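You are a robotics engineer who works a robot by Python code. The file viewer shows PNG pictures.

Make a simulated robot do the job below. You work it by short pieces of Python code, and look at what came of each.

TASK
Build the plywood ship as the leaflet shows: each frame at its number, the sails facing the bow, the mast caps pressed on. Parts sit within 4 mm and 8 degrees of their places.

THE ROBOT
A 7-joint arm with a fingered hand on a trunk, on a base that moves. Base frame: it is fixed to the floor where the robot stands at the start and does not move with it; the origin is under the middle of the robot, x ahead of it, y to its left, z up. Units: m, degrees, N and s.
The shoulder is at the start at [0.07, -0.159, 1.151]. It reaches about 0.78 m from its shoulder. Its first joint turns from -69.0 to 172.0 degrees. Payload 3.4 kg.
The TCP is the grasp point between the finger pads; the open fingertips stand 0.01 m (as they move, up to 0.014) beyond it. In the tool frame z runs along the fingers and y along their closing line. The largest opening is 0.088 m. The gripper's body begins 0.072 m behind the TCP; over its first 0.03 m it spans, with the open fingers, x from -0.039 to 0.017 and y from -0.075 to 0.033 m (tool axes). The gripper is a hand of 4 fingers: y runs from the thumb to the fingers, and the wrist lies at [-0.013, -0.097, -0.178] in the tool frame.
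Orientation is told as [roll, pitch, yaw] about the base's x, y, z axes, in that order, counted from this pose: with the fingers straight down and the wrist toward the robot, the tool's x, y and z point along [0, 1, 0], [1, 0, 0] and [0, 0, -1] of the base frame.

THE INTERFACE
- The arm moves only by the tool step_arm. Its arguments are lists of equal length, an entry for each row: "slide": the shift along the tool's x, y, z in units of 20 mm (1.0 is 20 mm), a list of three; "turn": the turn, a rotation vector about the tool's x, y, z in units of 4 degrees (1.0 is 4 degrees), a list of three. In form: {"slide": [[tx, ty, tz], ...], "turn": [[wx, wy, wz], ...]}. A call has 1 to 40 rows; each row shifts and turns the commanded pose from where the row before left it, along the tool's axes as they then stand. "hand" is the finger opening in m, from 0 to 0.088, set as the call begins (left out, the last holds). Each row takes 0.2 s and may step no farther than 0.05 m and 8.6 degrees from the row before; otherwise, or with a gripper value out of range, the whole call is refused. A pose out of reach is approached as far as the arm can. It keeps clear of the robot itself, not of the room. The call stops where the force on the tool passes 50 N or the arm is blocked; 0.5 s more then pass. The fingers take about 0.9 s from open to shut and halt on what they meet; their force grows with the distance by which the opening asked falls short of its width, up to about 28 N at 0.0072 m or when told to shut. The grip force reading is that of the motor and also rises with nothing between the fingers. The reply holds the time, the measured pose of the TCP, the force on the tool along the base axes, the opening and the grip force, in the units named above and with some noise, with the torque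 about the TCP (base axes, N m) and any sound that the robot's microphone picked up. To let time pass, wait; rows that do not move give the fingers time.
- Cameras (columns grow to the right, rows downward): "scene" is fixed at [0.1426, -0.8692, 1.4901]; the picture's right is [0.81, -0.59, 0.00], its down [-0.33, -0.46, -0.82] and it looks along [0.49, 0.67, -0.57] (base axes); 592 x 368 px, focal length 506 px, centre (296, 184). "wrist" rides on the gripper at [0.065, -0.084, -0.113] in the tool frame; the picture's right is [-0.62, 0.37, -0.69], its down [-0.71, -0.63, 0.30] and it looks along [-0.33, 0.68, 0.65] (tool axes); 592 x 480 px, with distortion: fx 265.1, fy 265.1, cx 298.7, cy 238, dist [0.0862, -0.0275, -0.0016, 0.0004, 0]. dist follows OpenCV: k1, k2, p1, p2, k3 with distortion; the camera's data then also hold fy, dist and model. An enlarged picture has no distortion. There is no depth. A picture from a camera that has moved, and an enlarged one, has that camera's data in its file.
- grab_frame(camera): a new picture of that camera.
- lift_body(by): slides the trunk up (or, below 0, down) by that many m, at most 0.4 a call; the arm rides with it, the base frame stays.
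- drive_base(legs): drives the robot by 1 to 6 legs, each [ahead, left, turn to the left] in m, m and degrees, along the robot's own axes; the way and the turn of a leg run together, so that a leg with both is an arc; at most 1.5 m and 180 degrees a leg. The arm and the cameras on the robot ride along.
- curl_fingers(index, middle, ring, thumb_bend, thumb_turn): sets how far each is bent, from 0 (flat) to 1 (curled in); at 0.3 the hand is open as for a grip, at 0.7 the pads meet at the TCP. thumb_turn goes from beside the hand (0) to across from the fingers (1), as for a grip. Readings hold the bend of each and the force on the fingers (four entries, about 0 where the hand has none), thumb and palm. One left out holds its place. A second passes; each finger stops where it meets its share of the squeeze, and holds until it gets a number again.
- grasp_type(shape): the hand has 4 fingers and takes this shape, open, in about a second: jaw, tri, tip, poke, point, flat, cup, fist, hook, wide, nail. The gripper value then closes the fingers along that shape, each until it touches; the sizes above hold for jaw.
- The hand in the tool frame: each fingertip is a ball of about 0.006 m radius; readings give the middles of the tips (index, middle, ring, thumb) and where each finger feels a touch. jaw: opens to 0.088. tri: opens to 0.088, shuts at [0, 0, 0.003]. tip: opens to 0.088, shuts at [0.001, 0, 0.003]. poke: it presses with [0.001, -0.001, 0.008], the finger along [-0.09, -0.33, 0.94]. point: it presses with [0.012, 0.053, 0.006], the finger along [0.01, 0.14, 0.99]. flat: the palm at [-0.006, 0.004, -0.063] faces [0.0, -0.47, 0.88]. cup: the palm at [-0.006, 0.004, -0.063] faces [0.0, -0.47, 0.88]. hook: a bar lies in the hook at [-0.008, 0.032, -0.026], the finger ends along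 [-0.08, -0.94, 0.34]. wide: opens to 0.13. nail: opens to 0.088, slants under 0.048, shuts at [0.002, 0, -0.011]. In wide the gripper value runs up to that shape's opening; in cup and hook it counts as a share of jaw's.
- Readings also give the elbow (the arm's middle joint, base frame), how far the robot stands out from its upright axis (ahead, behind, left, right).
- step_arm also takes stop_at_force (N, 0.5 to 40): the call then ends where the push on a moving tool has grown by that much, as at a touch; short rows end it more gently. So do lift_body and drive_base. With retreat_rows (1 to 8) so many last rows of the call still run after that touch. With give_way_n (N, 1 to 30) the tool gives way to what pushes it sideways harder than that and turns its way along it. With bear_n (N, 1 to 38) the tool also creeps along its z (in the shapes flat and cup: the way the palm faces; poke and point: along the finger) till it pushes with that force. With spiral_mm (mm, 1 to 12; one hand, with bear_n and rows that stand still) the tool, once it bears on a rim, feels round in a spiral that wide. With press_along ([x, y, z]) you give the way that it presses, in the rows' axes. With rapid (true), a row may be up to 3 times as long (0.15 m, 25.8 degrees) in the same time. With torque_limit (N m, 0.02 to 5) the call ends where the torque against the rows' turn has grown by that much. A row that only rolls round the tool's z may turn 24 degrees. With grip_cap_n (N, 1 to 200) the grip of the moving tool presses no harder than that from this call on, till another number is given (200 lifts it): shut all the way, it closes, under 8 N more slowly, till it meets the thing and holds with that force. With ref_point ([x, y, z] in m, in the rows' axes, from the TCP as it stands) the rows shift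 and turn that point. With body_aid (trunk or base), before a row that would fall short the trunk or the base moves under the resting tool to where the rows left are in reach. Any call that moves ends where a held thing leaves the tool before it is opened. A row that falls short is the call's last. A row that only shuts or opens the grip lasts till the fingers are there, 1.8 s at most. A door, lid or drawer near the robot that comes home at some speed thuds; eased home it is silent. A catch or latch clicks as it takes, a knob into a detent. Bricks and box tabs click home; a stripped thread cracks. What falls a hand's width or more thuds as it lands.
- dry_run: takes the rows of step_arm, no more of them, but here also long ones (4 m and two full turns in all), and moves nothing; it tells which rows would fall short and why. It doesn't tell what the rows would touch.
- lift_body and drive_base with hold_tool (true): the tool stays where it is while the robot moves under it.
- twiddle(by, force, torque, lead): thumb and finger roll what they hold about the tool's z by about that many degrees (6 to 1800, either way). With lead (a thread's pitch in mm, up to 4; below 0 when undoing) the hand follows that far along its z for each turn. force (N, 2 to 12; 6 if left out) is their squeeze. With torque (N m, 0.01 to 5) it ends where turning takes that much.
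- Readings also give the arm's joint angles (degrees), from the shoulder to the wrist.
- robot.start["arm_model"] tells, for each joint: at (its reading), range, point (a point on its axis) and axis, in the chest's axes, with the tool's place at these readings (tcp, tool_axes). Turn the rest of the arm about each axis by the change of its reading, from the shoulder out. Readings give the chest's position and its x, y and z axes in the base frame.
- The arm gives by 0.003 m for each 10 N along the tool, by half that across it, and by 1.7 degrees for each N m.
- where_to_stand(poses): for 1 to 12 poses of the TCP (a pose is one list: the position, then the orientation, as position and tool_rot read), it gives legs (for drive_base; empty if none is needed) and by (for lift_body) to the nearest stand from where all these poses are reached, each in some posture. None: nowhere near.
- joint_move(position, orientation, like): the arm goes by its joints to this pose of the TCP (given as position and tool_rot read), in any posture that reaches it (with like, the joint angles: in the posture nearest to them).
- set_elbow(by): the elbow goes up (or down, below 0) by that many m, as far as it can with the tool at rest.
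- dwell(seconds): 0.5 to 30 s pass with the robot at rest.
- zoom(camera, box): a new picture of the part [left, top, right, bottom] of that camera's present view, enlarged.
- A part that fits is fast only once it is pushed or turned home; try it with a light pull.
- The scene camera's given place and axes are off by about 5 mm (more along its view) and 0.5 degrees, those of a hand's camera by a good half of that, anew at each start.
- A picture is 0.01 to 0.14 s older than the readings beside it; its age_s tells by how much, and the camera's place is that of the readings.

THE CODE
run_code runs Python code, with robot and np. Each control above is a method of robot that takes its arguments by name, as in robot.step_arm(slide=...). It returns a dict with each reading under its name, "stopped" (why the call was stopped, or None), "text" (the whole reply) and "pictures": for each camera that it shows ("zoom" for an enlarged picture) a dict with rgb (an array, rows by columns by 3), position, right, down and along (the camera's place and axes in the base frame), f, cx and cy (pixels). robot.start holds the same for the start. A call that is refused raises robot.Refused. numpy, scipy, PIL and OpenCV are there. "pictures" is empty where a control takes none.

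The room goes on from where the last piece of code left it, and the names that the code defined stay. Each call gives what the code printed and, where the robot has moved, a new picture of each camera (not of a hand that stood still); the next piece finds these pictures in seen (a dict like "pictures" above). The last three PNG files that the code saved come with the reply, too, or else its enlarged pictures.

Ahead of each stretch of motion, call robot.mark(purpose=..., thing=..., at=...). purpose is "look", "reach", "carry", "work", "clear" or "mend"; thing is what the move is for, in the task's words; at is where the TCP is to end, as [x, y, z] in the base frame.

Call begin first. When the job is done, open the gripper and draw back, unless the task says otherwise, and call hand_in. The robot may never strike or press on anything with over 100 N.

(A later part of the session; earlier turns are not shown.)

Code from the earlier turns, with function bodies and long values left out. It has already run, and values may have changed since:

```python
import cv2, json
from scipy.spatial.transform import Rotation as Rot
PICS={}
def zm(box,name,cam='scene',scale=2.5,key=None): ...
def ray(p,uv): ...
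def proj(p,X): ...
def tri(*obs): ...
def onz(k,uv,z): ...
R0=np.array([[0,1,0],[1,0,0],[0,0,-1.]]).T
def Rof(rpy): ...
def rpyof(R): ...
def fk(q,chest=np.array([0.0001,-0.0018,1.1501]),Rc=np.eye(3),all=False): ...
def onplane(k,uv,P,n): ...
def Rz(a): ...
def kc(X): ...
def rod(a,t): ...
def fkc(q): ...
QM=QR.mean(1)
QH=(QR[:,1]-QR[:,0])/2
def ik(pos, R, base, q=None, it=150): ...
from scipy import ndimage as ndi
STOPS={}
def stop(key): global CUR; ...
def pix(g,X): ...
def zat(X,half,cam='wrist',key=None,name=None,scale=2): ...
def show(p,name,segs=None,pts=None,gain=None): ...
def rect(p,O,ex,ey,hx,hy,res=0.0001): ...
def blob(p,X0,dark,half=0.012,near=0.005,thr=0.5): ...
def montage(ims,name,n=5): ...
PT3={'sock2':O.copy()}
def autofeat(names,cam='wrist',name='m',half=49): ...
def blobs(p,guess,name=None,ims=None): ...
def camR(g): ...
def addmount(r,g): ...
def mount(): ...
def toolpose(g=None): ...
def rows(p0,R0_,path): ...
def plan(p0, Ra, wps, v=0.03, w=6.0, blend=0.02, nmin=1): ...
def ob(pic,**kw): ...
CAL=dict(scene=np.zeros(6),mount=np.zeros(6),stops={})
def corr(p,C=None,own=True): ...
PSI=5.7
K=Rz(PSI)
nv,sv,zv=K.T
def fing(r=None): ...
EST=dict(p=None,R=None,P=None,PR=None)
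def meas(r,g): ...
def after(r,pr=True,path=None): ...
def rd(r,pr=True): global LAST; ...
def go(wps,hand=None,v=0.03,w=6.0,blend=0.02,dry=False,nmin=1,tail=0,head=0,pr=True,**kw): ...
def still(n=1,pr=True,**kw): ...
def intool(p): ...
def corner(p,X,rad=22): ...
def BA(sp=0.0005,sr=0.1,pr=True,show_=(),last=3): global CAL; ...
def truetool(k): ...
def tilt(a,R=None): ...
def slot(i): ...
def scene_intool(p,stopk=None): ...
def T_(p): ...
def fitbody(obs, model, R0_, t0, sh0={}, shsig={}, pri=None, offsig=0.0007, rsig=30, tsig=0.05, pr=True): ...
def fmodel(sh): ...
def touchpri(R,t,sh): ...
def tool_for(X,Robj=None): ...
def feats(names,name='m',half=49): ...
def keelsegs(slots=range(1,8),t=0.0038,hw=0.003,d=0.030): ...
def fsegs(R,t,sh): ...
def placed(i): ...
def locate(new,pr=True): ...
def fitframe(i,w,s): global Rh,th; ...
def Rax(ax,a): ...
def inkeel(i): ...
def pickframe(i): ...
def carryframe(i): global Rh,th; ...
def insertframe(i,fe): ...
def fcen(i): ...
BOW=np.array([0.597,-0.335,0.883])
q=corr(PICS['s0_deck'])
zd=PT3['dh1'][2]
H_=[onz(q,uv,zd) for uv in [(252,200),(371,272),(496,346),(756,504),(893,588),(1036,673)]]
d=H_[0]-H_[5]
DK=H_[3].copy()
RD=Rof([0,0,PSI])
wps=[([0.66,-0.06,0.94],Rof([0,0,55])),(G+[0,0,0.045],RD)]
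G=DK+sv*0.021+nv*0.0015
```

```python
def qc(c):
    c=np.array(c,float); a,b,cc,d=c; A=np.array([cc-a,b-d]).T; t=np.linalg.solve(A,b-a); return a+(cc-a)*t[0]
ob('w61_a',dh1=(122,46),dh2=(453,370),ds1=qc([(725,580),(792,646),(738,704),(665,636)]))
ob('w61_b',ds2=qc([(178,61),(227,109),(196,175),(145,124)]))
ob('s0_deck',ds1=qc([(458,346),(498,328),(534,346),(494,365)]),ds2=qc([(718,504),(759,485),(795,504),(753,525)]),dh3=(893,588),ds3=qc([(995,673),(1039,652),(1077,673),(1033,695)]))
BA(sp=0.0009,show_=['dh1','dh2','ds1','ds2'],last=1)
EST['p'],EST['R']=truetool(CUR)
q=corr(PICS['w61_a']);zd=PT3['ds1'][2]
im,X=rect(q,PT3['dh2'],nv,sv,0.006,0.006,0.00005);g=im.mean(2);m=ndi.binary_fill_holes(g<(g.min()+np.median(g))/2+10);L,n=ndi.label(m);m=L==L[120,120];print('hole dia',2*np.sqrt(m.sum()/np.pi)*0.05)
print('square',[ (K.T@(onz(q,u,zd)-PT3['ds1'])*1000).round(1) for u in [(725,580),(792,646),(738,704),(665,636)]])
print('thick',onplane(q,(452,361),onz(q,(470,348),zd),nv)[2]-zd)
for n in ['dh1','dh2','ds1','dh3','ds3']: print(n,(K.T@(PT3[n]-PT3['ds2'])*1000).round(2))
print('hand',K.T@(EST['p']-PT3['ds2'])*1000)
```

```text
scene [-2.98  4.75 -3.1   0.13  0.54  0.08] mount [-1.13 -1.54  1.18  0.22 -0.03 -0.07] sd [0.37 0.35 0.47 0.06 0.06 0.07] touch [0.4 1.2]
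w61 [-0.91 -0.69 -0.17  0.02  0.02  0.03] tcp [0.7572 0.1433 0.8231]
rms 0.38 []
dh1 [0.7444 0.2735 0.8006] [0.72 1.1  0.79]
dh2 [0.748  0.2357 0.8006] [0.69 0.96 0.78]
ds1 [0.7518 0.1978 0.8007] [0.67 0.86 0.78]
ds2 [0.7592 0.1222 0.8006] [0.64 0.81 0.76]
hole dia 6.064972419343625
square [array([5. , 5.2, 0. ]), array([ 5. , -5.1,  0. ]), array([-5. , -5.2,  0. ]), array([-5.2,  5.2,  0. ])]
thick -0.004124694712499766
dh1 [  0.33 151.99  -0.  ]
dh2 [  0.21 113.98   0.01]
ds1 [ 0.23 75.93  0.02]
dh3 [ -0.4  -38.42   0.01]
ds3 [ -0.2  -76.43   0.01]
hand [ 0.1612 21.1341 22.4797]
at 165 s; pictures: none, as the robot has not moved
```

```python
DK=PT3['ds2'].copy(); G=DK+sv*0.025+nv*0.0005+[0,0,-0.0095]
go([(G+[0,0,0.015],RD),(G,RD)],v=0.006,blend=0.003,stop_at_force=3)
if not LAST['stopped']:
    still(1,hand=0.09,grip_cap_n=12); fing()
zat(G+[0,0,0.02],60,cam='scene',key='s'+CUR,name='c',scale=1.5)
```

```text
t 167.4 stop:  | F [-0.4, 0.3, 0.4] M [0.01, 0.03, 0.0] w 0.1294 gf 0.1 ff [0.0, 0.1, 0.0, 0.1, 0.0, 0.1] q [95, 11, 45, 78, -126, -38, 93]
    w62 est [0.7569 0.1469 0.7904] [-0.07  0.19  5.79] inn [-0.7 -0.6 -1.8]
t 168.9 stop:  | F [-0.1, -0.9, 3.5] M [0.03, 0.17, -0.04] w 0.1091 gf 11.8 ff [5.6, 3.4, 2.7, 0.0, 12.7, 0.0] q [95, 11, 45, 79, -125, -38, 93]
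   extra {'mean force': [-0.35, 0.04, 2.18], 'touch': [[0.0054, 0.055, -0.0084], [-0.0087, 0.0567, -0.0045], [-0.0239, 0.0542, -0.0075], [-0.0001, -0.0562, -0.0082]]}
    w63 est [0.757  0.147  0.7905] [-0.07  0.33  5.8 ] inn [0.2 0.1 0.3]
   tips [[0.0056, 0.06, -0.0043], [-0.0099, 0.0598, -0.0015], [-0.023, 0.0579, -0.0042], [0.0007, -0.062, -0.0053]] ff [5.6, 3.4, 2.7, 0.0, 12.7, 0.0] {'touch': [[0.0054, 0.055, -0.0084], [-0.0087, 0.0567, -0.0045], [-0.0239, 0.0542, -0.0075], [-0.0001, -0.0562, -0.0082]]}
at 169 s; pictures: scene, wrist, c.png
```

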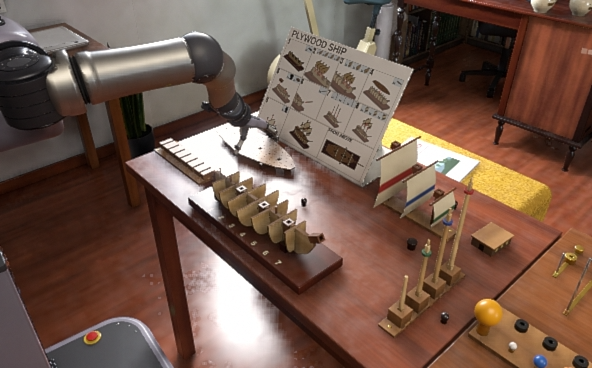

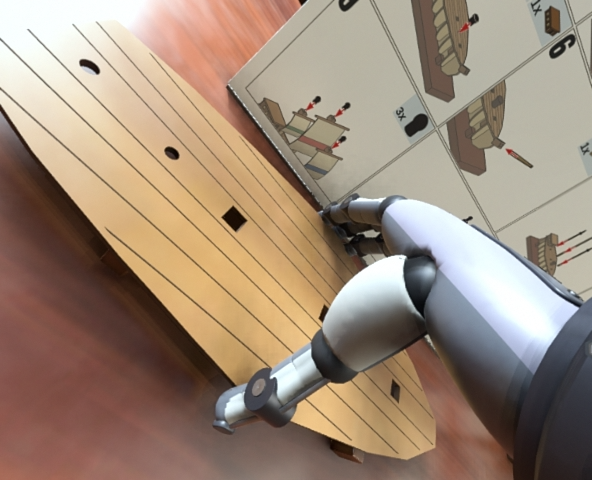

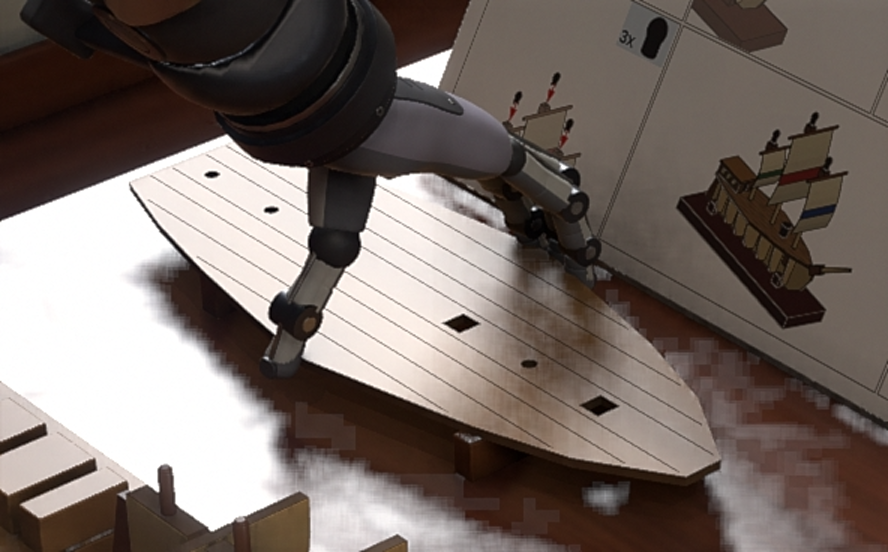

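```python
robot.mark(purpose='carry',thing='deck',at=(PT3['sock2']+sv*0.025+[0,0,-0.005]).tolist())
go([(EST['p']+[0,0,0.02],None)],v=0.005,tail=2); fing()
zat(EST['p']+[0,0,0.015],60,cam='scene',key='s'+CUR,name='c',scale=1.5)
```

```text
t 171.0 stop: stopped in row 9: the held thing left the tool; the commanded pose is now the measured one | F [0.3, 0.8, 0.1] M [0.01, 0.01, 0.02] w 0.0899 gf 0.0 ff [0.0, 0.0, 0.0, 0.1, 0.1, 0.0] q [98, 12, 46, 81, -123, -38, 92]
   extra {'mean force': [0.58, -0.04, 0.05]}
    w64 est [0.7573 0.1469 0.8079] [-0.08  0.32  5.78] inn [ 1.4 -0.3  0. ]
   tips [[0.0051, 0.0513, 0.0014], [-0.0093, 0.0508, 0.0027], [-0.0233, 0.0507, -0.0008], [0.0, -0.0505, 0.0017]] ff [0.0, 0.0, 0.0, 0.1, 0.1, 0.0] {}
at 171 s; pictures: scene, wrist, c.png
```

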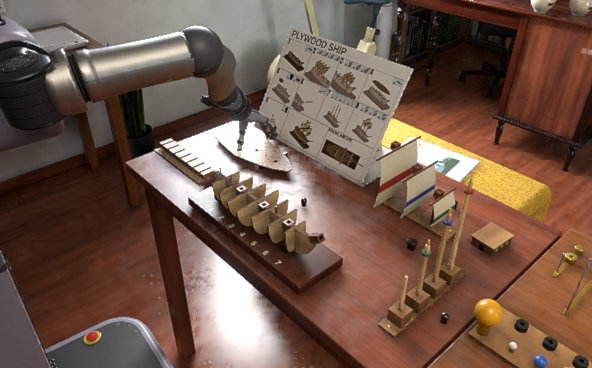

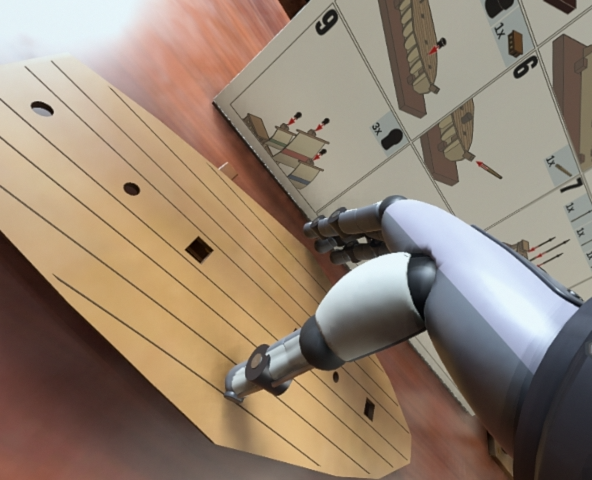

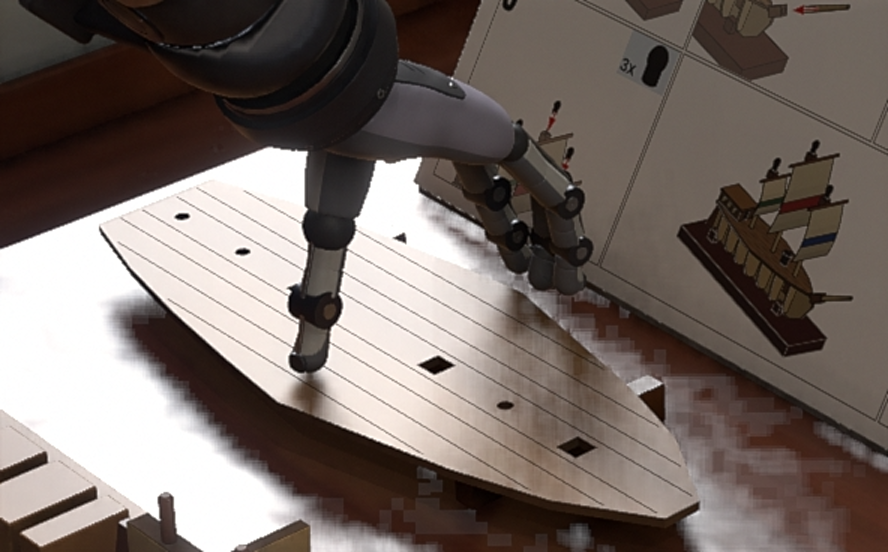

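```python
D0={'dh1':(0,0.152,0),'dh2':(0,0.114,0),'ds1':(0,0.076,0),'ds2':(0,0,0),'dh3':(0,-0.038,0),'ds3':(0,-0.076,0)}
def dmodel(sh):
    M={k:np.array(v,float) for k,v in D0.items()}
    return M
def holeblob(q,X0,R,square):
    im,X=rect(q,X0,R[:,0],R[:,1],0.011,0.011,0.0001)
    g=cv2.GaussianBlur(im.astype(np.float32),(0,0),0.8); rim=np.concatenate([g[:12].reshape(-1,3),g[-12:].reshape(-1,3),g[:,:12].reshape(-1,3),g[:,-12:].reshape(-1,3)])
    bg=np.median(rim,0); d=np.linalg.norm(g-bg,axis=2); m=d>0.22*np.linalg.norm(bg)
    m=ndi.binary_opening(ndi.binary_fill_holes(ndi.binary_closing(m,iterations=2)),iterations=5)
    L,nn=ndi.label(m); cnt=np.bincount(L[70:150,70:150].ravel());cnt[0]=0
    if cnt.max()==0: return None,0,im
    m=L==cnt.argmax(); C=X[m].mean(0); out=im.copy(); out[m^ndi.binary_erosion(m)]=(0,255,0)
    return proj(q,C),m.sum()*0.01,out
def deckobs(R,t,wn,sn):
    obs=[];ims=[]
    for cam,names in(('wrist',wn),('scene',sn)):
        for n in names:
            X=R@np.array(D0[n])+t; p=zat(X,49,cam)
            if p is None: continue
            q=corr(p); uv,area,out=holeblob(q,X,R,n[1]=='s'); ok=uv is not None and abs(area/(104 if n[1]=='s' else 29)-1)<0.15
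            cv2.putText(out,'%s %d %s'%(n,area,'' if ok else 'X'),(2,20),0,0.7,(0,0,255),2); ims.append(cv2.resize(out,None,fx=0.6,fy=0.6,interpolation=cv2.INTER_AREA))
            if ok: obs.append((q,cam=='scene',{n:uv}))
    montage(ims,'m',8); return obs
def pinstop():
    # take the filter's estimate as this stop's pose
    g=STOPS[CUR]['cam'];p,R=toolpose(g);D=EST['R']@R.T
    CAL['stops'][CUR]=np.r_[EST['p']-g['position']-D@(p-g['position']),Rot.from_matrix(D).as_rotvec()]
pinstop()
q=corr(PICS['s'+CUR]);zd=0.8006
a=onz(q,(182,216),zd);b=onz(q,(577,447),zd);d=a-b;yaw=np.degrees(np.arctan2(-d[0],d[1]));print(a,b,np.linalg.norm(d),yaw)
Rdk=Rz(yaw);tdk=b+Rdk@[0,0.076,0]
obs=deckobs(Rdk,tdk,['dh1','dh2','ds1','dh3','ds3'],list(D0))
Rdk,tdk,_=fitbody(obs,dmodel,Rdk,tdk); print(rpyof(Rdk@R0))
```

```text
[0.7291 0.2711 0.8006] [0.7559 0.0437 0.8006] 0.22897613726347327 6.718635218881983
fit t [746.35 119.78 799.75] sd [0.11 0.07 0.17] drot [0.1  0.01 0.02] sd [ 3.52 29.79  0.07] off [ 0.7 -0.1  0.6] {} rms 0.28 max 0.5
[ 0.1045 -0.      6.7434]
at 171 s; pictures: m.png
```

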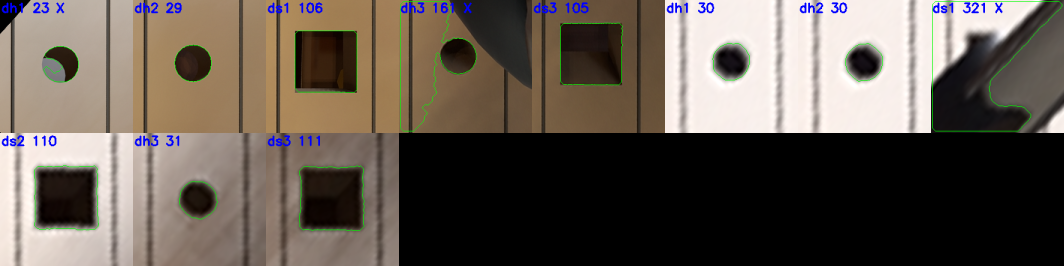

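```python
def dk(X): return (Rdk.T@(X-tdk)*1000).round(1)
print(dk(onz(corr(PICS['s'+CUR]),(403,234),0.7962)))
q=corr(PICS['s0_deck']);print([dk(onz(q,u,0.7962)) for u in [(745,733),(778,745),(800,735)]],[dk(onz(q,u,0.778)) for u in [(749,806),(782,824),(232,470),(265,488)]])
p=zat(Rdk@[0.05,0.095,-0.004]+tdk,50,key=CUR+'_a',name='a',scale=1.5)
```

```text
[58.6 89.9 -3.7]
[array([-33. , -50.8,  -3.5]), array([-31.4, -57.6,  -3.4]), array([-26.6, -57.7,  -3.4])] [array([-29.6, -46.7, -21.7]), array([-29.1, -55. , -21.6]), array([-25.6, 106.2, -21.9]), array([-25.1,  96.8, -21.9])]
at 171 s; pictures: a.png
```

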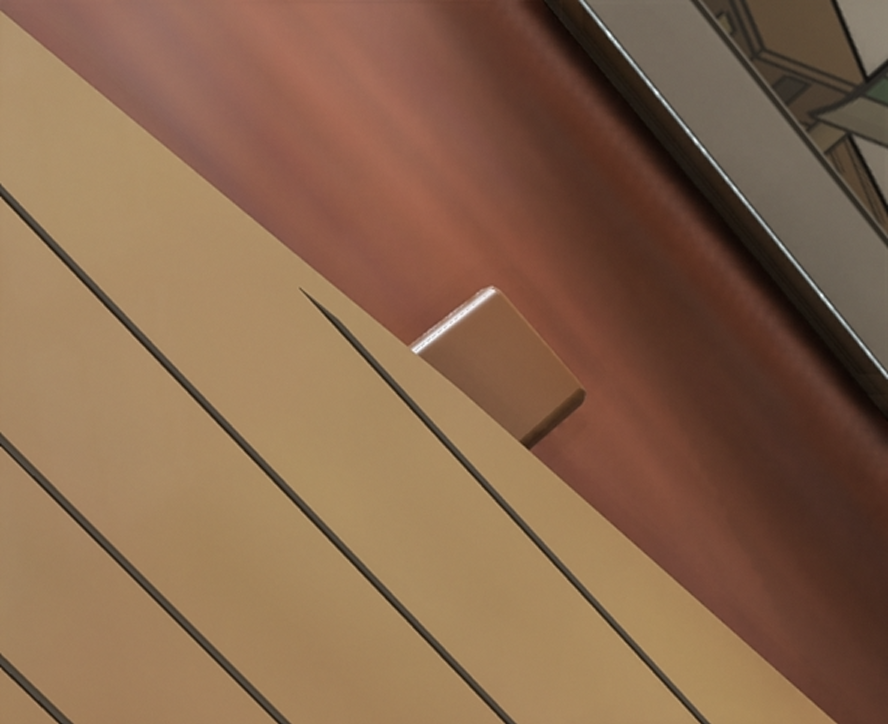

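```python
q=corr(PICS[CUR+'_a'])
print([dk(onz(q,u,tdk[2]-0.004)) for u in [(493,286),(584,390),(410,348),(520,438)]])
print([dk(onz(q,u,tdk[2])) for u in [(0,12),(410,348),(531,449),(828,722)]])
print(rpyof(EST['R']),dk(EST['p']))
for k in ['w62','w63','w64']: print(STOPS[k]['rd']['bend'])
```

```text
[array([58.8, 98.8, -4.2]), array([58.6, 89.7, -4.2]), array([49.1, 99.1, -4.2]), array([51. , 90.3, -4.2])]
[array([ 39.4, 127.1,  -0.2]), array([45.4, 98.9, -0.2]), array([47.3, 89.4, -0.2]), array([50.8, 62.5, -0.1])]
[-0.0802  0.3184  5.7846] [14.1 25.6  8.1]
[0.13, 0.15, 0.12, 0.0, 1.0]
[0.23, 0.23, 0.24, 0.0, 1.0]
[0.29, 0.3, 0.3, 0.34, 0.97]
at 171 s; pictures: none, as the robot has not moved
```

```python
def full(k):
    g=dict(STOPS[k]['cam']); g.update(cam='wrist',stop=k,scale=1)
    Km=np.array([[g['f'],0,g['cx']-0.5],[0,g['f'],g['cy']-0.5],[0,0,1]]); g['rgb']=cv2.undistort(g['rgb'],Km,np.array(g['dist'])); del g['dist']; return g
def und(k,uv):
    g=STOPS[k]['cam']; Km=np.array([[g['f'],0,g['cx']],[0,g['f'],g['cy']],[0,0,1]])
    return cv2.undistortPoints(np.array([[uv]],float),Km,np.array(g['dist']),P=Km)[0,0]
for k,uv in [('w61',(260,387)),('w63',(260,386)),('w64',(257,357))]:
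    q=intool(full(k)); tip=np.array(STOPS[k]['rd']['fingertips'][3])
    for x in (0.007,0.009):
        X=onplane(q,und(k,uv),[x,0,0],np.array([1.,0,0])); d=tip-X; print(k,(X*1000).round(1),'slant',np.degrees(np.arctan2(-d[1],d[2])).round(0),'len',np.hypot(d[1],d[2]).round(4))
```

```text
w61 [  7.  -55.3 -24.7] slant 55.0 len 0.0199
w61 [  9.  -56.2 -27.7] slant 47.0 len 0.0211
w63 [  7.  -55.  -24.5] slant 20.0 len 0.0204
w63 [  9.  -55.9 -27.4] slant 15.0 len 0.0229
w64 [  7.  -44.2 -13.8] slant 22.0 len 0.0168
w64 [  9.  -45.4 -17.1] slant 15.0 len 0.0195
at 171 s; pictures: none, as the robot has not moved
```

```python
Rdk=Rz(6.74); RD=Rof([0,0,6.74])
G=tdk+Rdk@[0.0005,0.076,-0.002]
robot.mark(purpose='mend',thing='deck',at=G.tolist())
go([(EST['p']+[0,0,0.009],None),(G+[0,0,0.019],RD),(G+[0,0,0.012],RD)],hand=0.114,v=0.015,blend=0.004,pr=False)
go([(G,RD)],v=0.005,stop_at_force=3); fing()
if not LAST['stopped']:
    still(3,hand=0.086,grip_cap_n=10); fing()
zat(G+[0,0,0.01],40,cam='scene',key='s'+CUR,name='c',scale=1.5)
```

```text
t 174.4 stop:  | F [0.1, 0.6, 0.2] M [0.02, 0.03, -0.01] w 0.1141 gf 0.0 ff [0.0, 0.0, 0.0, 0.1, 0.1, 0.0] q [96, 5, 46, 80, -126, -42, 98]
    w66 est [0.7377 0.1952 0.7977] [ 0.   -0.09  6.76] inn [-0.9 -0.4 -0.3]
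   tips [[0.0046, 0.0631, -0.006], [-0.0091, 0.0629, -0.0055], [-0.0231, 0.0632, -0.0078], [0.0003, -0.0629, -0.0061]] ff [0.0, 0.0, 0.0, 0.1, 0.1, 0.0] {}
t 175.7 stop:  | F [-0.5, -0.1, 3.0] M [0.03, -0.1, 0.0] w 0.0906 gf 10.2 ff [8.8, 3.1, 1.8, 0.1, 12.5, 0.0] q [96, 5, 47, 80, -126, -42, 98]
   extra {'mean force': [0.39, 0.07, 1.62], 'touch': [[0.0056, 0.045, -0.0011], [-0.0102, 0.0482, 0.0034], [-0.0242, 0.0497, 0.0], [0.0002, -0.05, -0.002]]}
    w67 est [0.7377 0.1953 0.7982] [ 0.01 -0.22  6.78] inn [-0.   0.5  1.9]
   tips [[0.0051, 0.0494, 0.002], [-0.0092, 0.0518, 0.0036], [-0.0228, 0.0541, -0.002], [0.0003, -0.0556, -0.0006]] ff [8.8, 3.1, 1.8, 0.1, 12.5, 0.0] {'touch': [[0.0056, 0.045, -0.0011], [-0.0102, 0.0482, 0.0034], [-0.0242, 0.0497, 0.0], [0.0002, -0.05, -0.002]]}
at 176 s; pictures: scene, wrist, c.png
```

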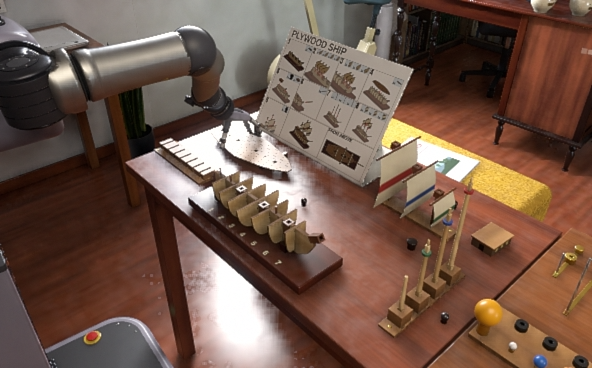

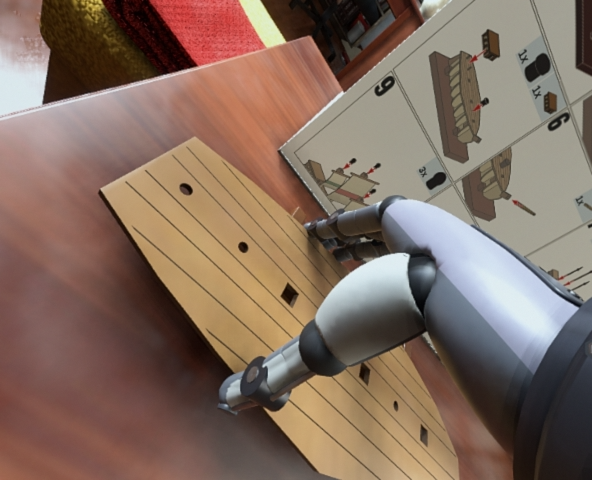

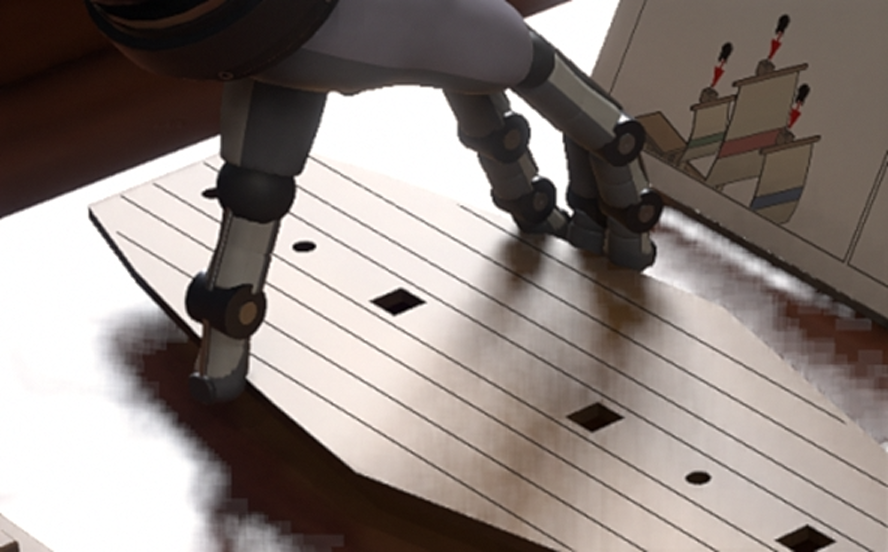

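```python
def Wm(X): return EST['R']@X+EST['p']
def holes_px(names,R,t):
    out={}
    for n in names:
        X=R@np.array(D0[n])+t; p=zat(X,49); q=corr(p); uv,area,im=holeblob(q,X,R,n[1]=='s')
        if uv is not None: out[n]=(np.array([(uv[0]/2-p['cx'])/p['f'],(uv[1]/2-p['cy'])/p['f']])*265).round(2).tolist()+[round(area)]
    return out
pinstop(); h0=holes_px(['dh1','dh2','ds1','dh3','ds3'],Rdk,tdk); print(h0)
go([(EST['p']+[0,0,0.005],None)],v=0.0025,tail=3); fing()
pinstop(); h1=holes_px(['dh1','dh2','ds1','dh3','ds3'],Rdk,tdk+[0,0,0.002]); print(h1)
zat(G+[0,0,0.0]-sv*0.05,55,cam='scene',key='s'+CUR,name='c',scale=1.5)
```

```text
{'dh1': [-110.68, -47.95, 30], 'dh2': [-55.17, 9.18, 30], 'ds1': [-8.77, 56.94, 107], 'dh3': [93.88, 162.51, 29], 'ds3': [119.64, 189.04, 106]}
t 177.6 stop:  | F [1.7, 0.0, 5.5] M [0.01, 0.18, 0.01] w 0.0859 gf 4.3 ff [2.3, 1.4, 0.0, 0.1, 4.0, 0.0] q [97, 6, 47, 80, -124, -42, 97]
   extra {'mean force': [0.83, 0.36, 4.94], 'touch': [[0.0039, 0.0395, 0.0025], [-0.0101, 0.0413, 0.0025], None, [0.0002, -0.0493, 0.0054]]}
    w68 est [0.7377 0.1954 0.8034] [ 0.04 -0.18  6.79] inn [0.1 0.4 0.9]
   tips [[0.005, 0.0426, 0.0042], [-0.0091, 0.0453, 0.0026], [-0.0231, 0.0513, -0.0015], [0.0003, -0.0484, 0.0008]] ff [2.3, 1.4, 0.0, 0.1, 4.0, 0.0] {'touch': [[0.0039, 0.0395, 0.0025], [-0.0101, 0.0413, 0.0025], None, [0.0002, -0.0493, 0.0054]]}
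{'ds1': [-15.08, 66.03, 74], 'ds3': [115.5, 195.96, 80]}
at 178 s; pictures: scene, wrist, c.png
```

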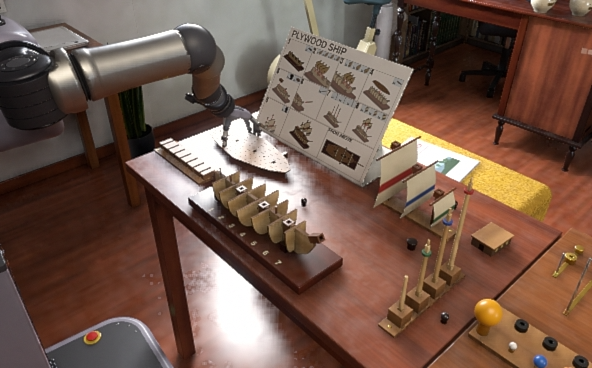

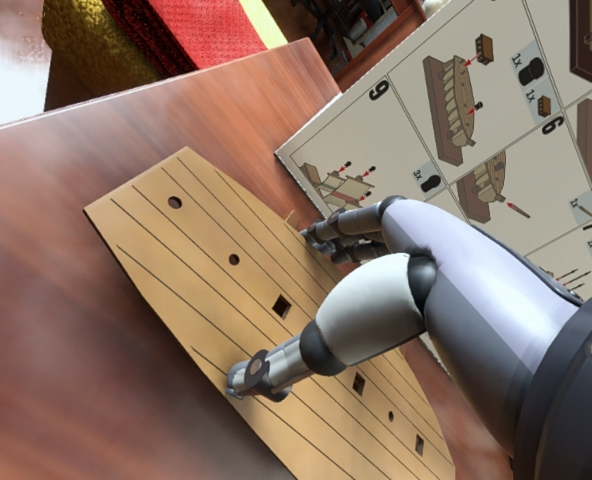

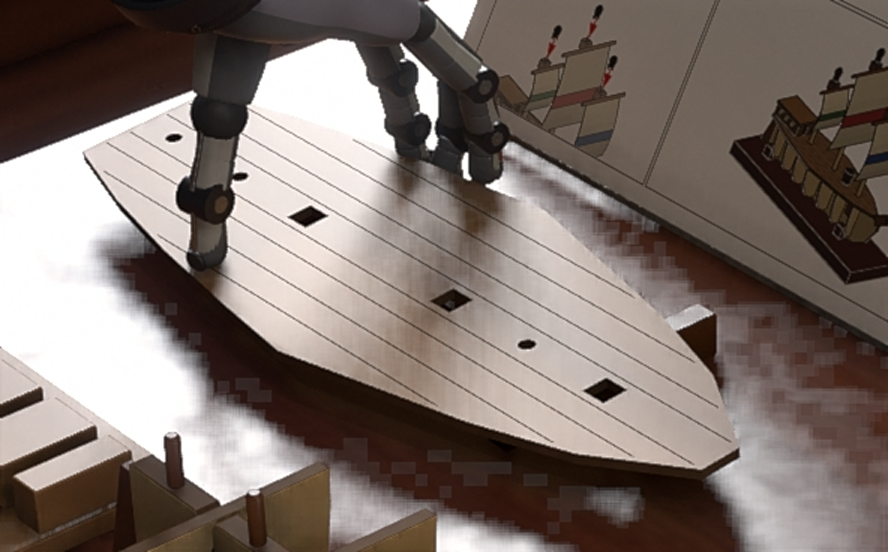

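```python
g0=STOPS[CUR]['cam']['rgb']
r=after(robot.dwell(seconds=2.0),path=[(EST['p'],EST['R'])]); fing()
g1=STOPS[CUR]['cam']['rgb']
f=lambda a:cv2.cvtColor(a,cv2.COLOR_RGB2GRAY)[170:330,130:300].astype(np.float32)
w=cv2.createHanningWindow((170,160),cv2.CV_32F)
print(cv2.phaseCorrelate(f(g0),f(g1),w),LAST['bend'],STOPS['w68']['rd']['bend'],STOPS['w67']['rd']['bend'],STOPS['w66']['rd']['bend'])
p=zat(Wm(np.array([0,-0.048,-0.005])),50,name='a',scale=1.5); p=zat(Wm(np.array([-0.008,0.045,-0.005])),50,name='b',scale=1.5)
```

```text
t 179.6 stop:  | F [-0.4, -0.6, 0.7] M [0.0, 0.04, 0.0] w 0.0806 gf 0.1 ff [0.0, 0.1, 0.0, 0.0, 0.9, 0.1] q [96, 5, 47, 80, -125, -42, 97]
   extra {'mean force': [-0.02, 0.28, 1.56], 'touch': [None, None, None, [0.0002, -0.0475, 0.0065]]}
    w69 est [0.7377 0.1955 0.8033] [ 0.06 -0.18  6.77] inn [ 0.2  0.4 -0.4]
   tips [[0.0052, 0.0471, 0.0033], [-0.0097, 0.0489, 0.0024], [-0.0221, 0.0498, 0.0], [0.0003, -0.0484, 0.0008]] ff [0.0, 0.1, 0.0, 0.0, 0.9, 0.1] {'touch': [None, None, None, [0.0002, -0.0475, 0.0065]]}
((4.20604204525165, 0.9298375016299332), 0.6258242608441247) [0.31, 0.31, 0.31, 0.36, 0.97] [0.36, 0.34, 0.29, 0.38, 0.97] [0.29, 0.29, 0.27, 0.38, 0.97] [0.21, 0.21, 0.2, 0.0, 1.0]
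at 181 s; pictures: scene, wrist, a.png, b.png
```

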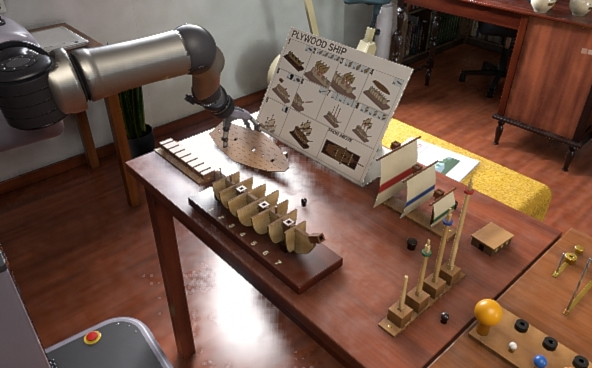

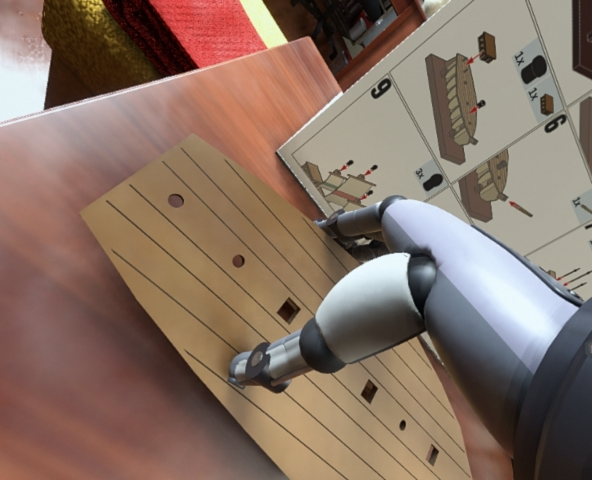

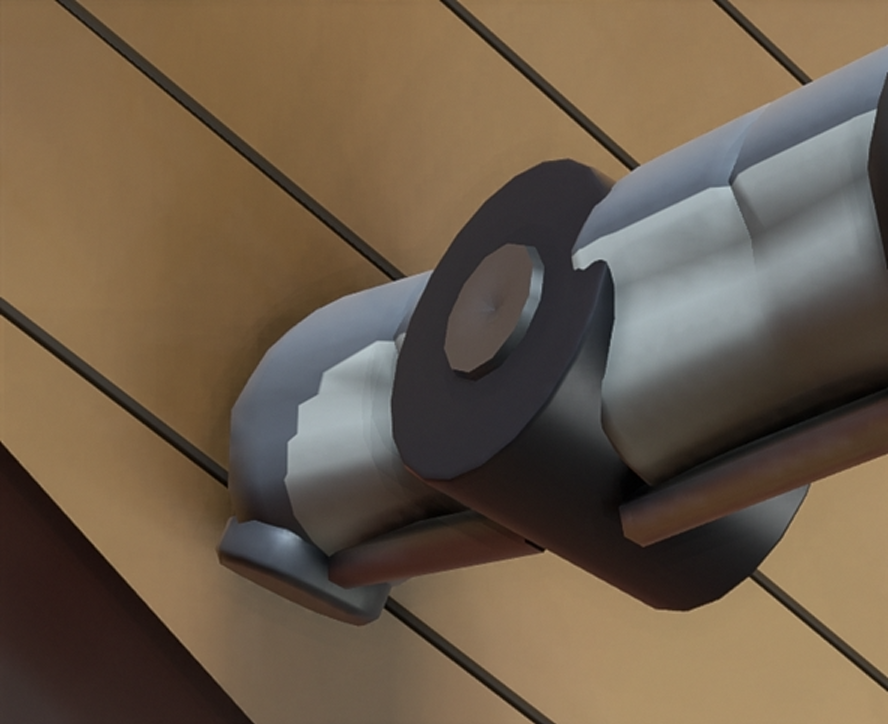

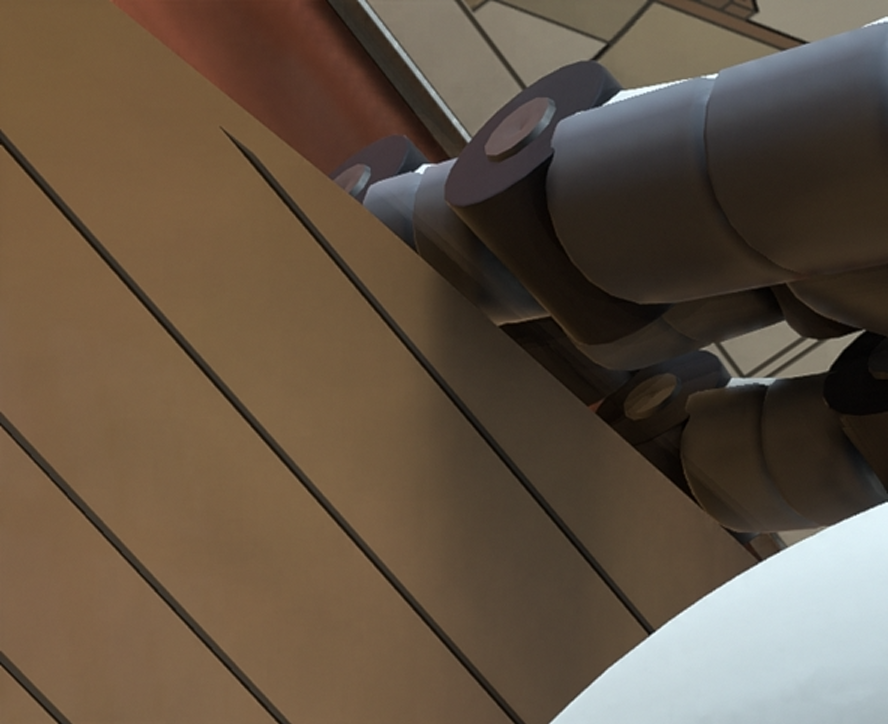

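```python
go([(EST['p']+[0,0,0.028],None)],v=0.004); fing()
pinstop()
zat(tdk+[-0.01,0.02,0],60,cam='scene',key='s'+CUR,name='c',scale=2)
```

```text
t 183.2 stop: stopped in row 2: the held thing left the tool; the commanded pose is now the measured one | F [-0.7, -0.2, 1.1] M [-0.02, 0.07, 0.01] w 0.0785 gf 0.0 ff [0.0, 0.0, 0.0, 0.1, 1.1, 0.0] q [96, 6, 47, 80, -125, -42, 97]
   extra {'touch': [None, None, None, [0.0008, -0.0429, 0.0066]]}
    w70 est [0.7377 0.1955 0.8034] [ 0.08 -0.17  6.76] inn [ 0. -0.  0.]
   tips [[0.0052, 0.0471, 0.0033], [-0.0097, 0.0489, 0.0024], [-0.0221, 0.0498, 0.0], [0.0009, -0.0446, 0.0018]] ff [0.0, 0.0, 0.0, 0.1, 1.1, 0.0] {'touch': [None, None, None, [0.0008, -0.0429, 0.0066]]}
at 184 s; pictures: scene, wrist, c.png
```

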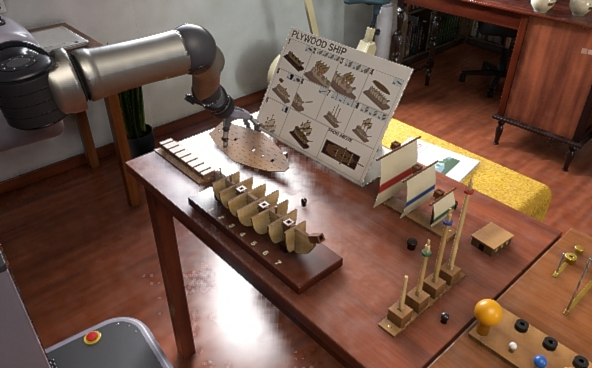

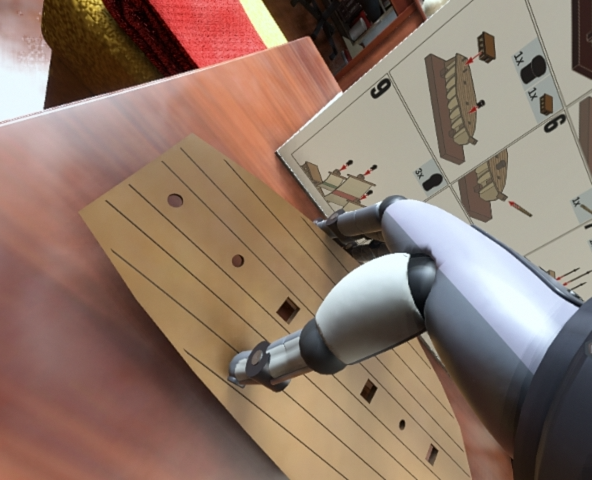

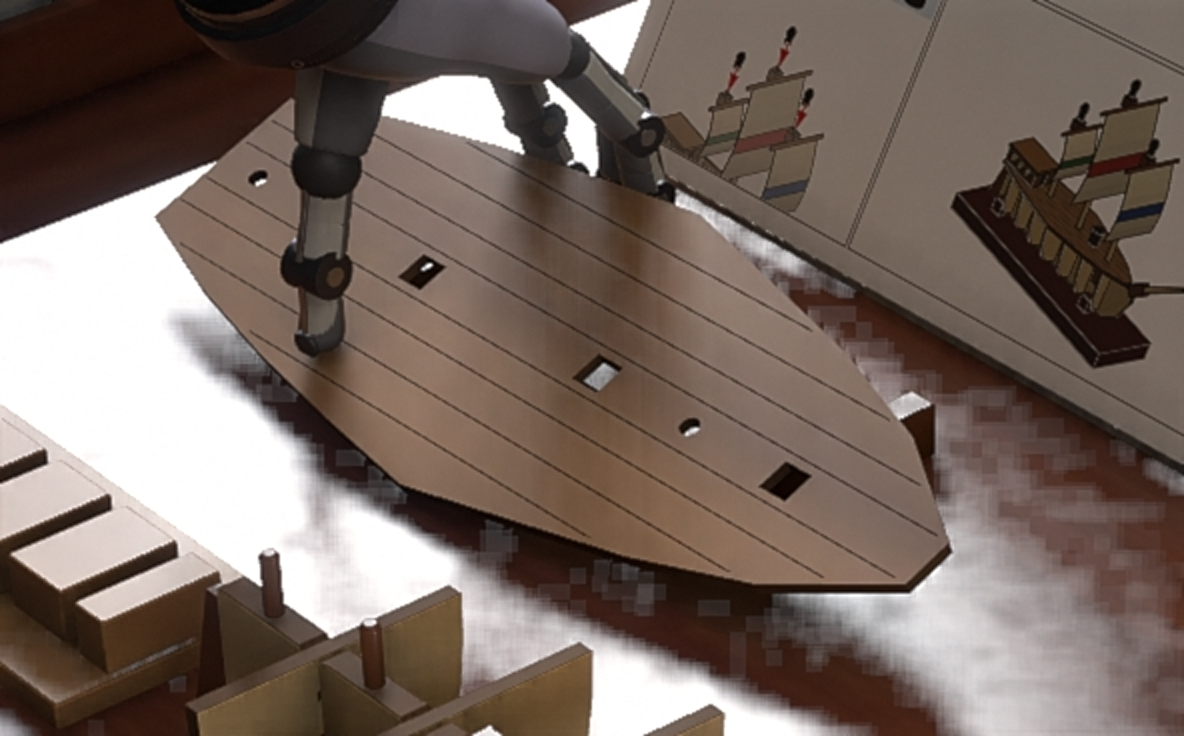

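```python
DV={'vn':(-0.057,0.0185,0),'vf':(0.057,0.0185,0),'sn':(-0.0268,0.1678,0),'sf':(0.0268,0.1678,0),'bn':(-0.008,-0.1313,0),'bf':(0.008,-0.1313,0)}
def dmodel(sh): return {k:np.array(v,float) for k,v in {**D0,**DV}.items()}
obs=[(corr(PICS['s'+CUR]),1,dict(dh1=(257,178),ds1=(423,272),ds2=(598,373),dh3=(690,427),ds3=(785,481),vn=(401,485),vf=(694,212),sn=(155,217),sf=(291,99),bn=(908,585),bf=(949,542))),
(corr(full(CUR)),0,{k:und(CUR,v) for k,v in dict(dh1=(175.5,200.5),dh2=(237.5,261),ds1=(288,310),ds2=(368.5,392),dh3=(402.5,425),ds3=(432,454),sn=(79,212),sf=(192,134)).items()})]
Rt,tt,_=fitbody(obs,dmodel,Rdk,tdk)
print(np.degrees(Rot.from_matrix(K.T@Rt).as_rotvec()))
for n,v in [('com',(0,0.027,-0.002)),('vn',(-0.057,0.0185,-0.004)),('vf',(0.057,0.0185,-0.004))]: print(n,(K.T@(Rt@v+tt-DK)*1000).round(1))
q=corr(PICS['s0_deck']);print('support near ends',[(K.T@(onz(q,u,0.7966)-DK)*1000).round(1) for u in [(745,733),(778,745)]])
print('far end',(K.T@(onz(corr(PICS['w64_a']),(493,286),0.7966)-DK)*1000).round(1))
```

```text
fit t [734.24 116.42 809.37] sd [0.21 0.16 0.28] drot [  2.23 -21.97   0.2 ] sd [0.11 0.4  0.07] off [ 0.  -0.3 -0.6] {} rms 0.78 max 2.7
[ -0.1676 -22.0795   1.2308]
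com [-25.2  23.7   6.7]
vn [-77.1  14.  -16.5]
vf [28.6 16.4 26.3]
support near ends [array([-45.5, -53.1,  -4. ]), array([-43.7, -59.8,  -4. ])]
far end [43.1 98.6 -4. ]
at 184 s; pictures: none, as the robot has not moved
```

```python
q=corr(PICS['s0_deck']);T=onz(q,(778,745),0.7966);print('table z from support',onplane(q,(782,824),T,(nv*0.45+sv*0.9))[2])
q=corr(PICS['s0_rack']);Pn=PT3['f3a']
print('rack block top',onplane(q,(976,748),Pn-sv*0.0005,sv),'base top',onplane(q,(979,820),Pn-sv*0.0005,sv))
q=corr(PICS['w0_keel']);A=onz(q,(1074,1014),PT3['n7'][2]);print('board corner',A,'bottom',onplane(q,(1038,1056),A,nv),K.T@(A-PT3['sock2']))
for zt_ in (0.779,):
    print('edge',[(K.T@(onz(q,u,zt_)-PT3['sock2'])).round(4) for u in [(10,150),(600,720),(1075,1200)]])
def RB(beta,roll=0,yaw=None):
    # tool z points forward (+n), beta below level; thumb under
    return Rz(PSI if yaw is None else yaw)@Rax([1,0,0],roll)@Rax([0,1,0],-(90-beta))@R0
qn=np.array(LAST['joint angles'])
PP=[(np.array([0.685,0.15,0.79]),RB(58)),(np.array([0.705,0.15,0.85]),RB(40,-5)),(np.array([0.66,0.08,0.95]),RB(20,-8)),(np.array([0.57,-0.08,0.93]),RB(-5,-8)),(PT3['sock2']+sv*0.038-nv*0.041+[0,0,0.002],RB(-5,-8))]
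for base in [(0.175,0.135,0,1.15),(0.175,0.135,0,1.0),(0.175,0.135,0,0.9),(0.1,0.135,0,1.0)]:
    print(base);qq=qn.copy()
    for p,R in PP:
        qq,e,m,el=ik(p,R,base,qq);print('  ',qq.round(0),round(e,4),round(m),el.round(2))
```

```text
table z from support 0.780625075804679
rack block top [0.573  0.1049 0.8037] base top [0.5719 0.1048 0.7891]
board corner [ 0.5362 -0.3457  0.8045] bottom [ 0.5364 -0.3469  0.7852] [-0.0604 -0.1688 -0.0658]
edge [array([-0.0783,  0.0812, -0.0913]), array([-0.0774, -0.0543, -0.0913]), array([-0.0819, -0.2004, -0.0913])]
(0.175, 0.135, 0, 1.15)
   [ 101.  -13.   17.  104. -164.  -75.  167.] 0.0064 0 [0.52 0.05 1.17]
   [ 103.  -19.   13.  104. -164.  -91.  167.] 0.0008 0 [0.51 0.07 1.18]
   [ 109.  -18.    4.  124. -164. -115.  172.] 0.044 0 [0.5  0.07 1.21]
   [  65.   18.  -31.  144. -164. -115.  172.] 0.5541 0 [ 0.47 -0.12  1.02]
   [  45.   41.  -35.  144. -164. -115.  172.] 0.7198 0 [ 0.37 -0.22  0.99]
(0.175, 0.135, 0, 1.0)
   [ 116.   17.   42.  124. -164.  -75.  134.] 0.0 0 [ 0.5  -0.09  1.1 ]
   [ 129.   -2.   29.  124. -164.  -84.  153.] 0.0039 0 [0.48 0.   1.16]
   [ 147.  -13.   13.  142. -164. -103.  172.] 0.0292 0 [0.42 0.05 1.21]
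   [ 113.    9.  -39.  144. -164. -115.  172.] 0.3759 0 [ 0.51 -0.08  1.09]
   [ 102.   35.  -63.  144. -164. -115.  172.] 0.5712 0 [ 0.46 -0.2   1.03]
(0.175, 0.135, 0, 0.9)
   [ 124.   28.   55.  128. -150.  -72.  116.] 0.0 14 [ 0.47 -0.13  1.03]
   [ 134.   21.   46.  129. -162.  -78.  126.] 0.0 2 [ 0.45 -0.1   1.07]
   [ 167.   10.   21.  144. -164.  -83.  155.] 0.0515 0 [ 0.33 -0.06  1.16]
   [ 152.   -2.  -34.  144. -164. -115.  172.] 0.266 0 [ 0.4  -0.03  1.14]
   [ 139.   12.  -62.  144. -164. -115.  172.] 0.416 0 [ 0.43 -0.1   1.09]
(0.1, 0.135, 0, 1.0)
   [ 111.   18.   44.  107. -164.  -62.  127.] 0.0007 0 [ 0.43 -0.09  1.08]
   [ 127.   -5.   23.  108. -164.  -71.  155.] 0.0098 0 [0.41 0.02 1.15]
   [ 142.  -14.    7.  127. -164.  -92.  172.] 0.0443 0 [0.36 0.05 1.2 ]
   [ 118.    0.  -31.  144. -164. -115.  172.] 0.301 0 [ 0.43 -0.04  1.11]
   [ 103.   14.  -43.  144. -164. -115.  172.] 0.417 0 [ 0.43 -0.11  1.04]
at 184 s; pictures: none, as the robot has not moved
```

```python
def RU(beta,roll=0,yaw=None):
    # tool z points forward (+n), beta below level; fingers under, thumb on top
    return Rz(PSI if yaw is None else yaw)@Rax([1,0,0],roll)@Rax([0,1,0],-(90-beta))@Rz(180)@R0
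rng=np.random.default_rng(0)
def best(p,R,base,n=8):
    out=[]
    for i in range(n):
        qq,e,m,el=ik(p,R,base,QM+QH*rng.uniform(-.7,.7,7),it=100)
        if e<0.002: out.append((m,qq,el))
    out.sort(key=lambda a:-a[0]); return out
pl=PT3['sock2']+sv*0.038-nv*0.041+[0,0,0.002]; pk=np.array([0.685,0.15,0.79])
for base in [(0.175,0.135,0,1.15),(0.175,0.135,0,1.0)]:
    print(base)
    for n,p,R in [('U pick',pk,RU(48)),('U place',pl,RU(-5)),('B pick',pk,RB(58)),('B place',pl,RB(-5,-8))]:
        o=best(p,R,base); print('  ',n,[(round(m),qq.round(0).astype(int).tolist()) for m,qq,el in o[:1]+o[-1:]])
for base in [(0.0,0.135,0,0.9),(0.05,0.25,0,0.85)]:
    o=best(pl,RB(-5,-8),base); print(base,[(round(m),qq.round(0).astype(int).tolist()) for m,qq,el in o[:1]])
```

```text
(0.175, 0.135, 0, 1.15)
   U pick [(40, [84, 17, 68, 85, 81, 63, 66]), (33, [96, 10, 51, 85, -85, -50, -114])]
   U place [(5, [51, 102, 69, 139, 135, -40, -62]), (5, [85, 108, 39, 139, -39, 33, 105])]
   B pick [(40, [63, 30, 70, 104, -18, 73, -70]), (14, [31, 30, 107, 104, 150, -62, 84])]
   B place [(9, [12, 69, 98, 92, -111, 106, -30]), (4, [-6, -19, -121, 92, -50, -89, -126])]
(0.175, 0.135, 0, 1.0)
   U pick [(43, [106, 20, 68, 94, 99, 71, 65]), (41, [112, 18, 60, 94, -74, -65, -117])]
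   U place []
   B pick [(20, [114, 19, 43, 124, 15, 75, -48]), (0, [116, 17, 42, 124, -164, -75, 134])]
   B place [(18, [104, 108, 23, 126, -115, 82, -29]), (1, [-11, -22, -127, 126, 127, 68, 74])]
(0.0, 0.135, 0, 0.9) [(32, [105, 81, 47, 112, -84, 70, -29])]
(0.05, 0.25, 0, 0.85) [(22, [37, -1, -118, 108, -91, -71, -76])]
at 184 s; pictures: none, as the robot has not moved
```

```python
PP=[(np.array([0.70,0.16,0.87]),Rof([0,0,50])),(np.array([0.68,0.16,0.87]),Rof([0,0,96])),(np.array([0.66,0.16,0.87]),Rz(PSI)@Rax([0,1,0],-20)@Rz(135)@R0),(pk,RU(48)),(pk+[0.01,0,0.05],RU(42)),(np.array([0.64,0.06,0.93]),RU(20)),(pl+[0,0,0.04],RU(10)),(pl,RU(10)),(pl,RU(0))]
for base in [(0.175,0.135,0,1.15),(0.175,0.135,0,1.21),(0.13,0.17,0,1.17)]:
    print(base);qq=qn.copy()
    for p,R in PP:
        qq,e,m,el=ik(p,R,base,qq);print('  ',qq.round(0),round(e,4),round(m),el.round(2))
```

```text
(0.175, 0.135, 0, 1.15)
   [ 123.    2.   20.   96. -100.    8.   58.] 0.0 25 [ 0.5  -0.02  1.28]
   [ 119.  -10.    4.   79. -126.   50.   55.] 0.0 13 [0.5  0.03 1.26]
   [ 124.  -17.    6.   86. -137.   49.   19.] 0.0 6 [0.48 0.06 1.28]
   [ 116.  -23.    5.   85. -164.   24.    9.] 0.0341 0 [0.49 0.09 1.24]
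   [ 126.  -23.    8.   92. -164.   19.    8.] 0.0297 0 [0.47 0.09 1.28]
   [ 119.   38.   44.  133. -130.  -56.  -77.] 0.0 11 [ 0.46 -0.18  1.25]
   [  91.  119.   56.  144. -151.  -39. -133.] 0.0451 0 [ 0.13 -0.28  1.13]
   [ 107.  120.   35.  144. -157.  -39. -136.] 0.0 0 [ 0.13 -0.27  1.09]
   [ 116.  134.   25.  141. -164.  -30. -146.] 0.0 0 [ 0.09 -0.23  1.05]
(0.175, 0.135, 0, 1.21)
   [  97.   23.   48.   90. -106.  -16.   33.] 0.0 46 [ 0.51 -0.11  1.23]
   [ 86.  24.  64.  73. -44. -43. -73.] 0.0 47 [ 0.51 -0.11  1.18]
   [  87.   23.   66.   81.  -61.  -52. -102.] 0.0 46 [ 0.51 -0.11  1.19]
   [  86.    8.   49.   76.  -89.  -47. -115.] 0.0 31 [ 0.52 -0.04  1.17]
   [  96.    9.   46.   86.  -92.  -44. -106.] 0.0 32 [ 0.53 -0.04  1.22]
   [ 109.   35.   41.  128. -142.  -56.  -70.] 0.0 16 [ 0.48 -0.16  1.27]
   [ 170.   71.  -55.  144. -164.  -45.  -69.] 0.2032 0 [ 0.27 -0.29  1.27]
   [ 167.   81.  -48.  141. -164.  -44.  -74.] 0.1641 0 [ 0.27 -0.3   1.23]
   [  72.  -23.  -43.  132. -164. -103.   45.] 0.0843 0 [0.49 0.07 1.11]
(0.13, 0.17, 0, 1.17)
   [ 117.   -3.    8.   82. -109.   20.   70.] 0.0 20 [0.46 0.03 1.27]
   [ 108.  -11.   -6.   62. -124.   60.   56.] 0.0 12 [0.47 0.06 1.23]
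   [ 115.  -16.   -4.   72. -135.   57.   17.] 0.0 7 [0.46 0.09 1.26]
   [ 106.  -23.   -5.   72. -158.   29.   -1.] 0.02 0 [0.46 0.12 1.21]
   [ 116.  -23.   -2.   81. -156.   24.   -3.] 0.0188 0 [0.44 0.12 1.26]
   [ 117.   42.   41.  123. -131.  -49.  -87.] 0.0 21 [ 0.41 -0.16  1.25]
   [  93.  109.   56.  136. -146.  -34. -133.] 0.0 8 [ 0.13 -0.26  1.15]
   [ 113.  111.   32.  131. -152.  -33. -135.] 0.0 12 [ 0.13 -0.25  1.12]
   [ 125.  125.   22.  129. -159.  -26. -145.] 0.0 5 [ 0.09 -0.22  1.06]
at 184 s; pictures: none, as the robot has not moved
```

```python
go([(EST['p']+[0,0,0.028]+nv*0.004,None)],v=0.004); fing()
pinstop()
q=corr(zat(tdk+[-0.01,0.02,0],60,cam='scene',key='s'+CUR,name='c',scale=1.5))
```

```text
t 188.0 stop:  | F [-0.1, 0.4, 0.2] M [0.0, -0.02, -0.02] w 0.0853 gf 0.1 ff [0.0, 0.1, 0.1, 0.1, 0.0, 0.1] q [100, 6, 48, 82, -121, -42, 95]
    w71 est [0.7418 0.1957 0.8307] [ 0.09 -0.18  6.79] inn [ 0.3 -0.6 -1.4]
   tips [[0.0052, 0.0471, 0.0033], [-0.0097, 0.0489, 0.0024], [-0.0221, 0.0498, 0.0], [-0.0002, -0.0486, 0.0028]] ff [0.0, 0.1, 0.1, 0.1, 0.0, 0.1] {}
at 188 s; pictures: scene, wrist, c.png
```

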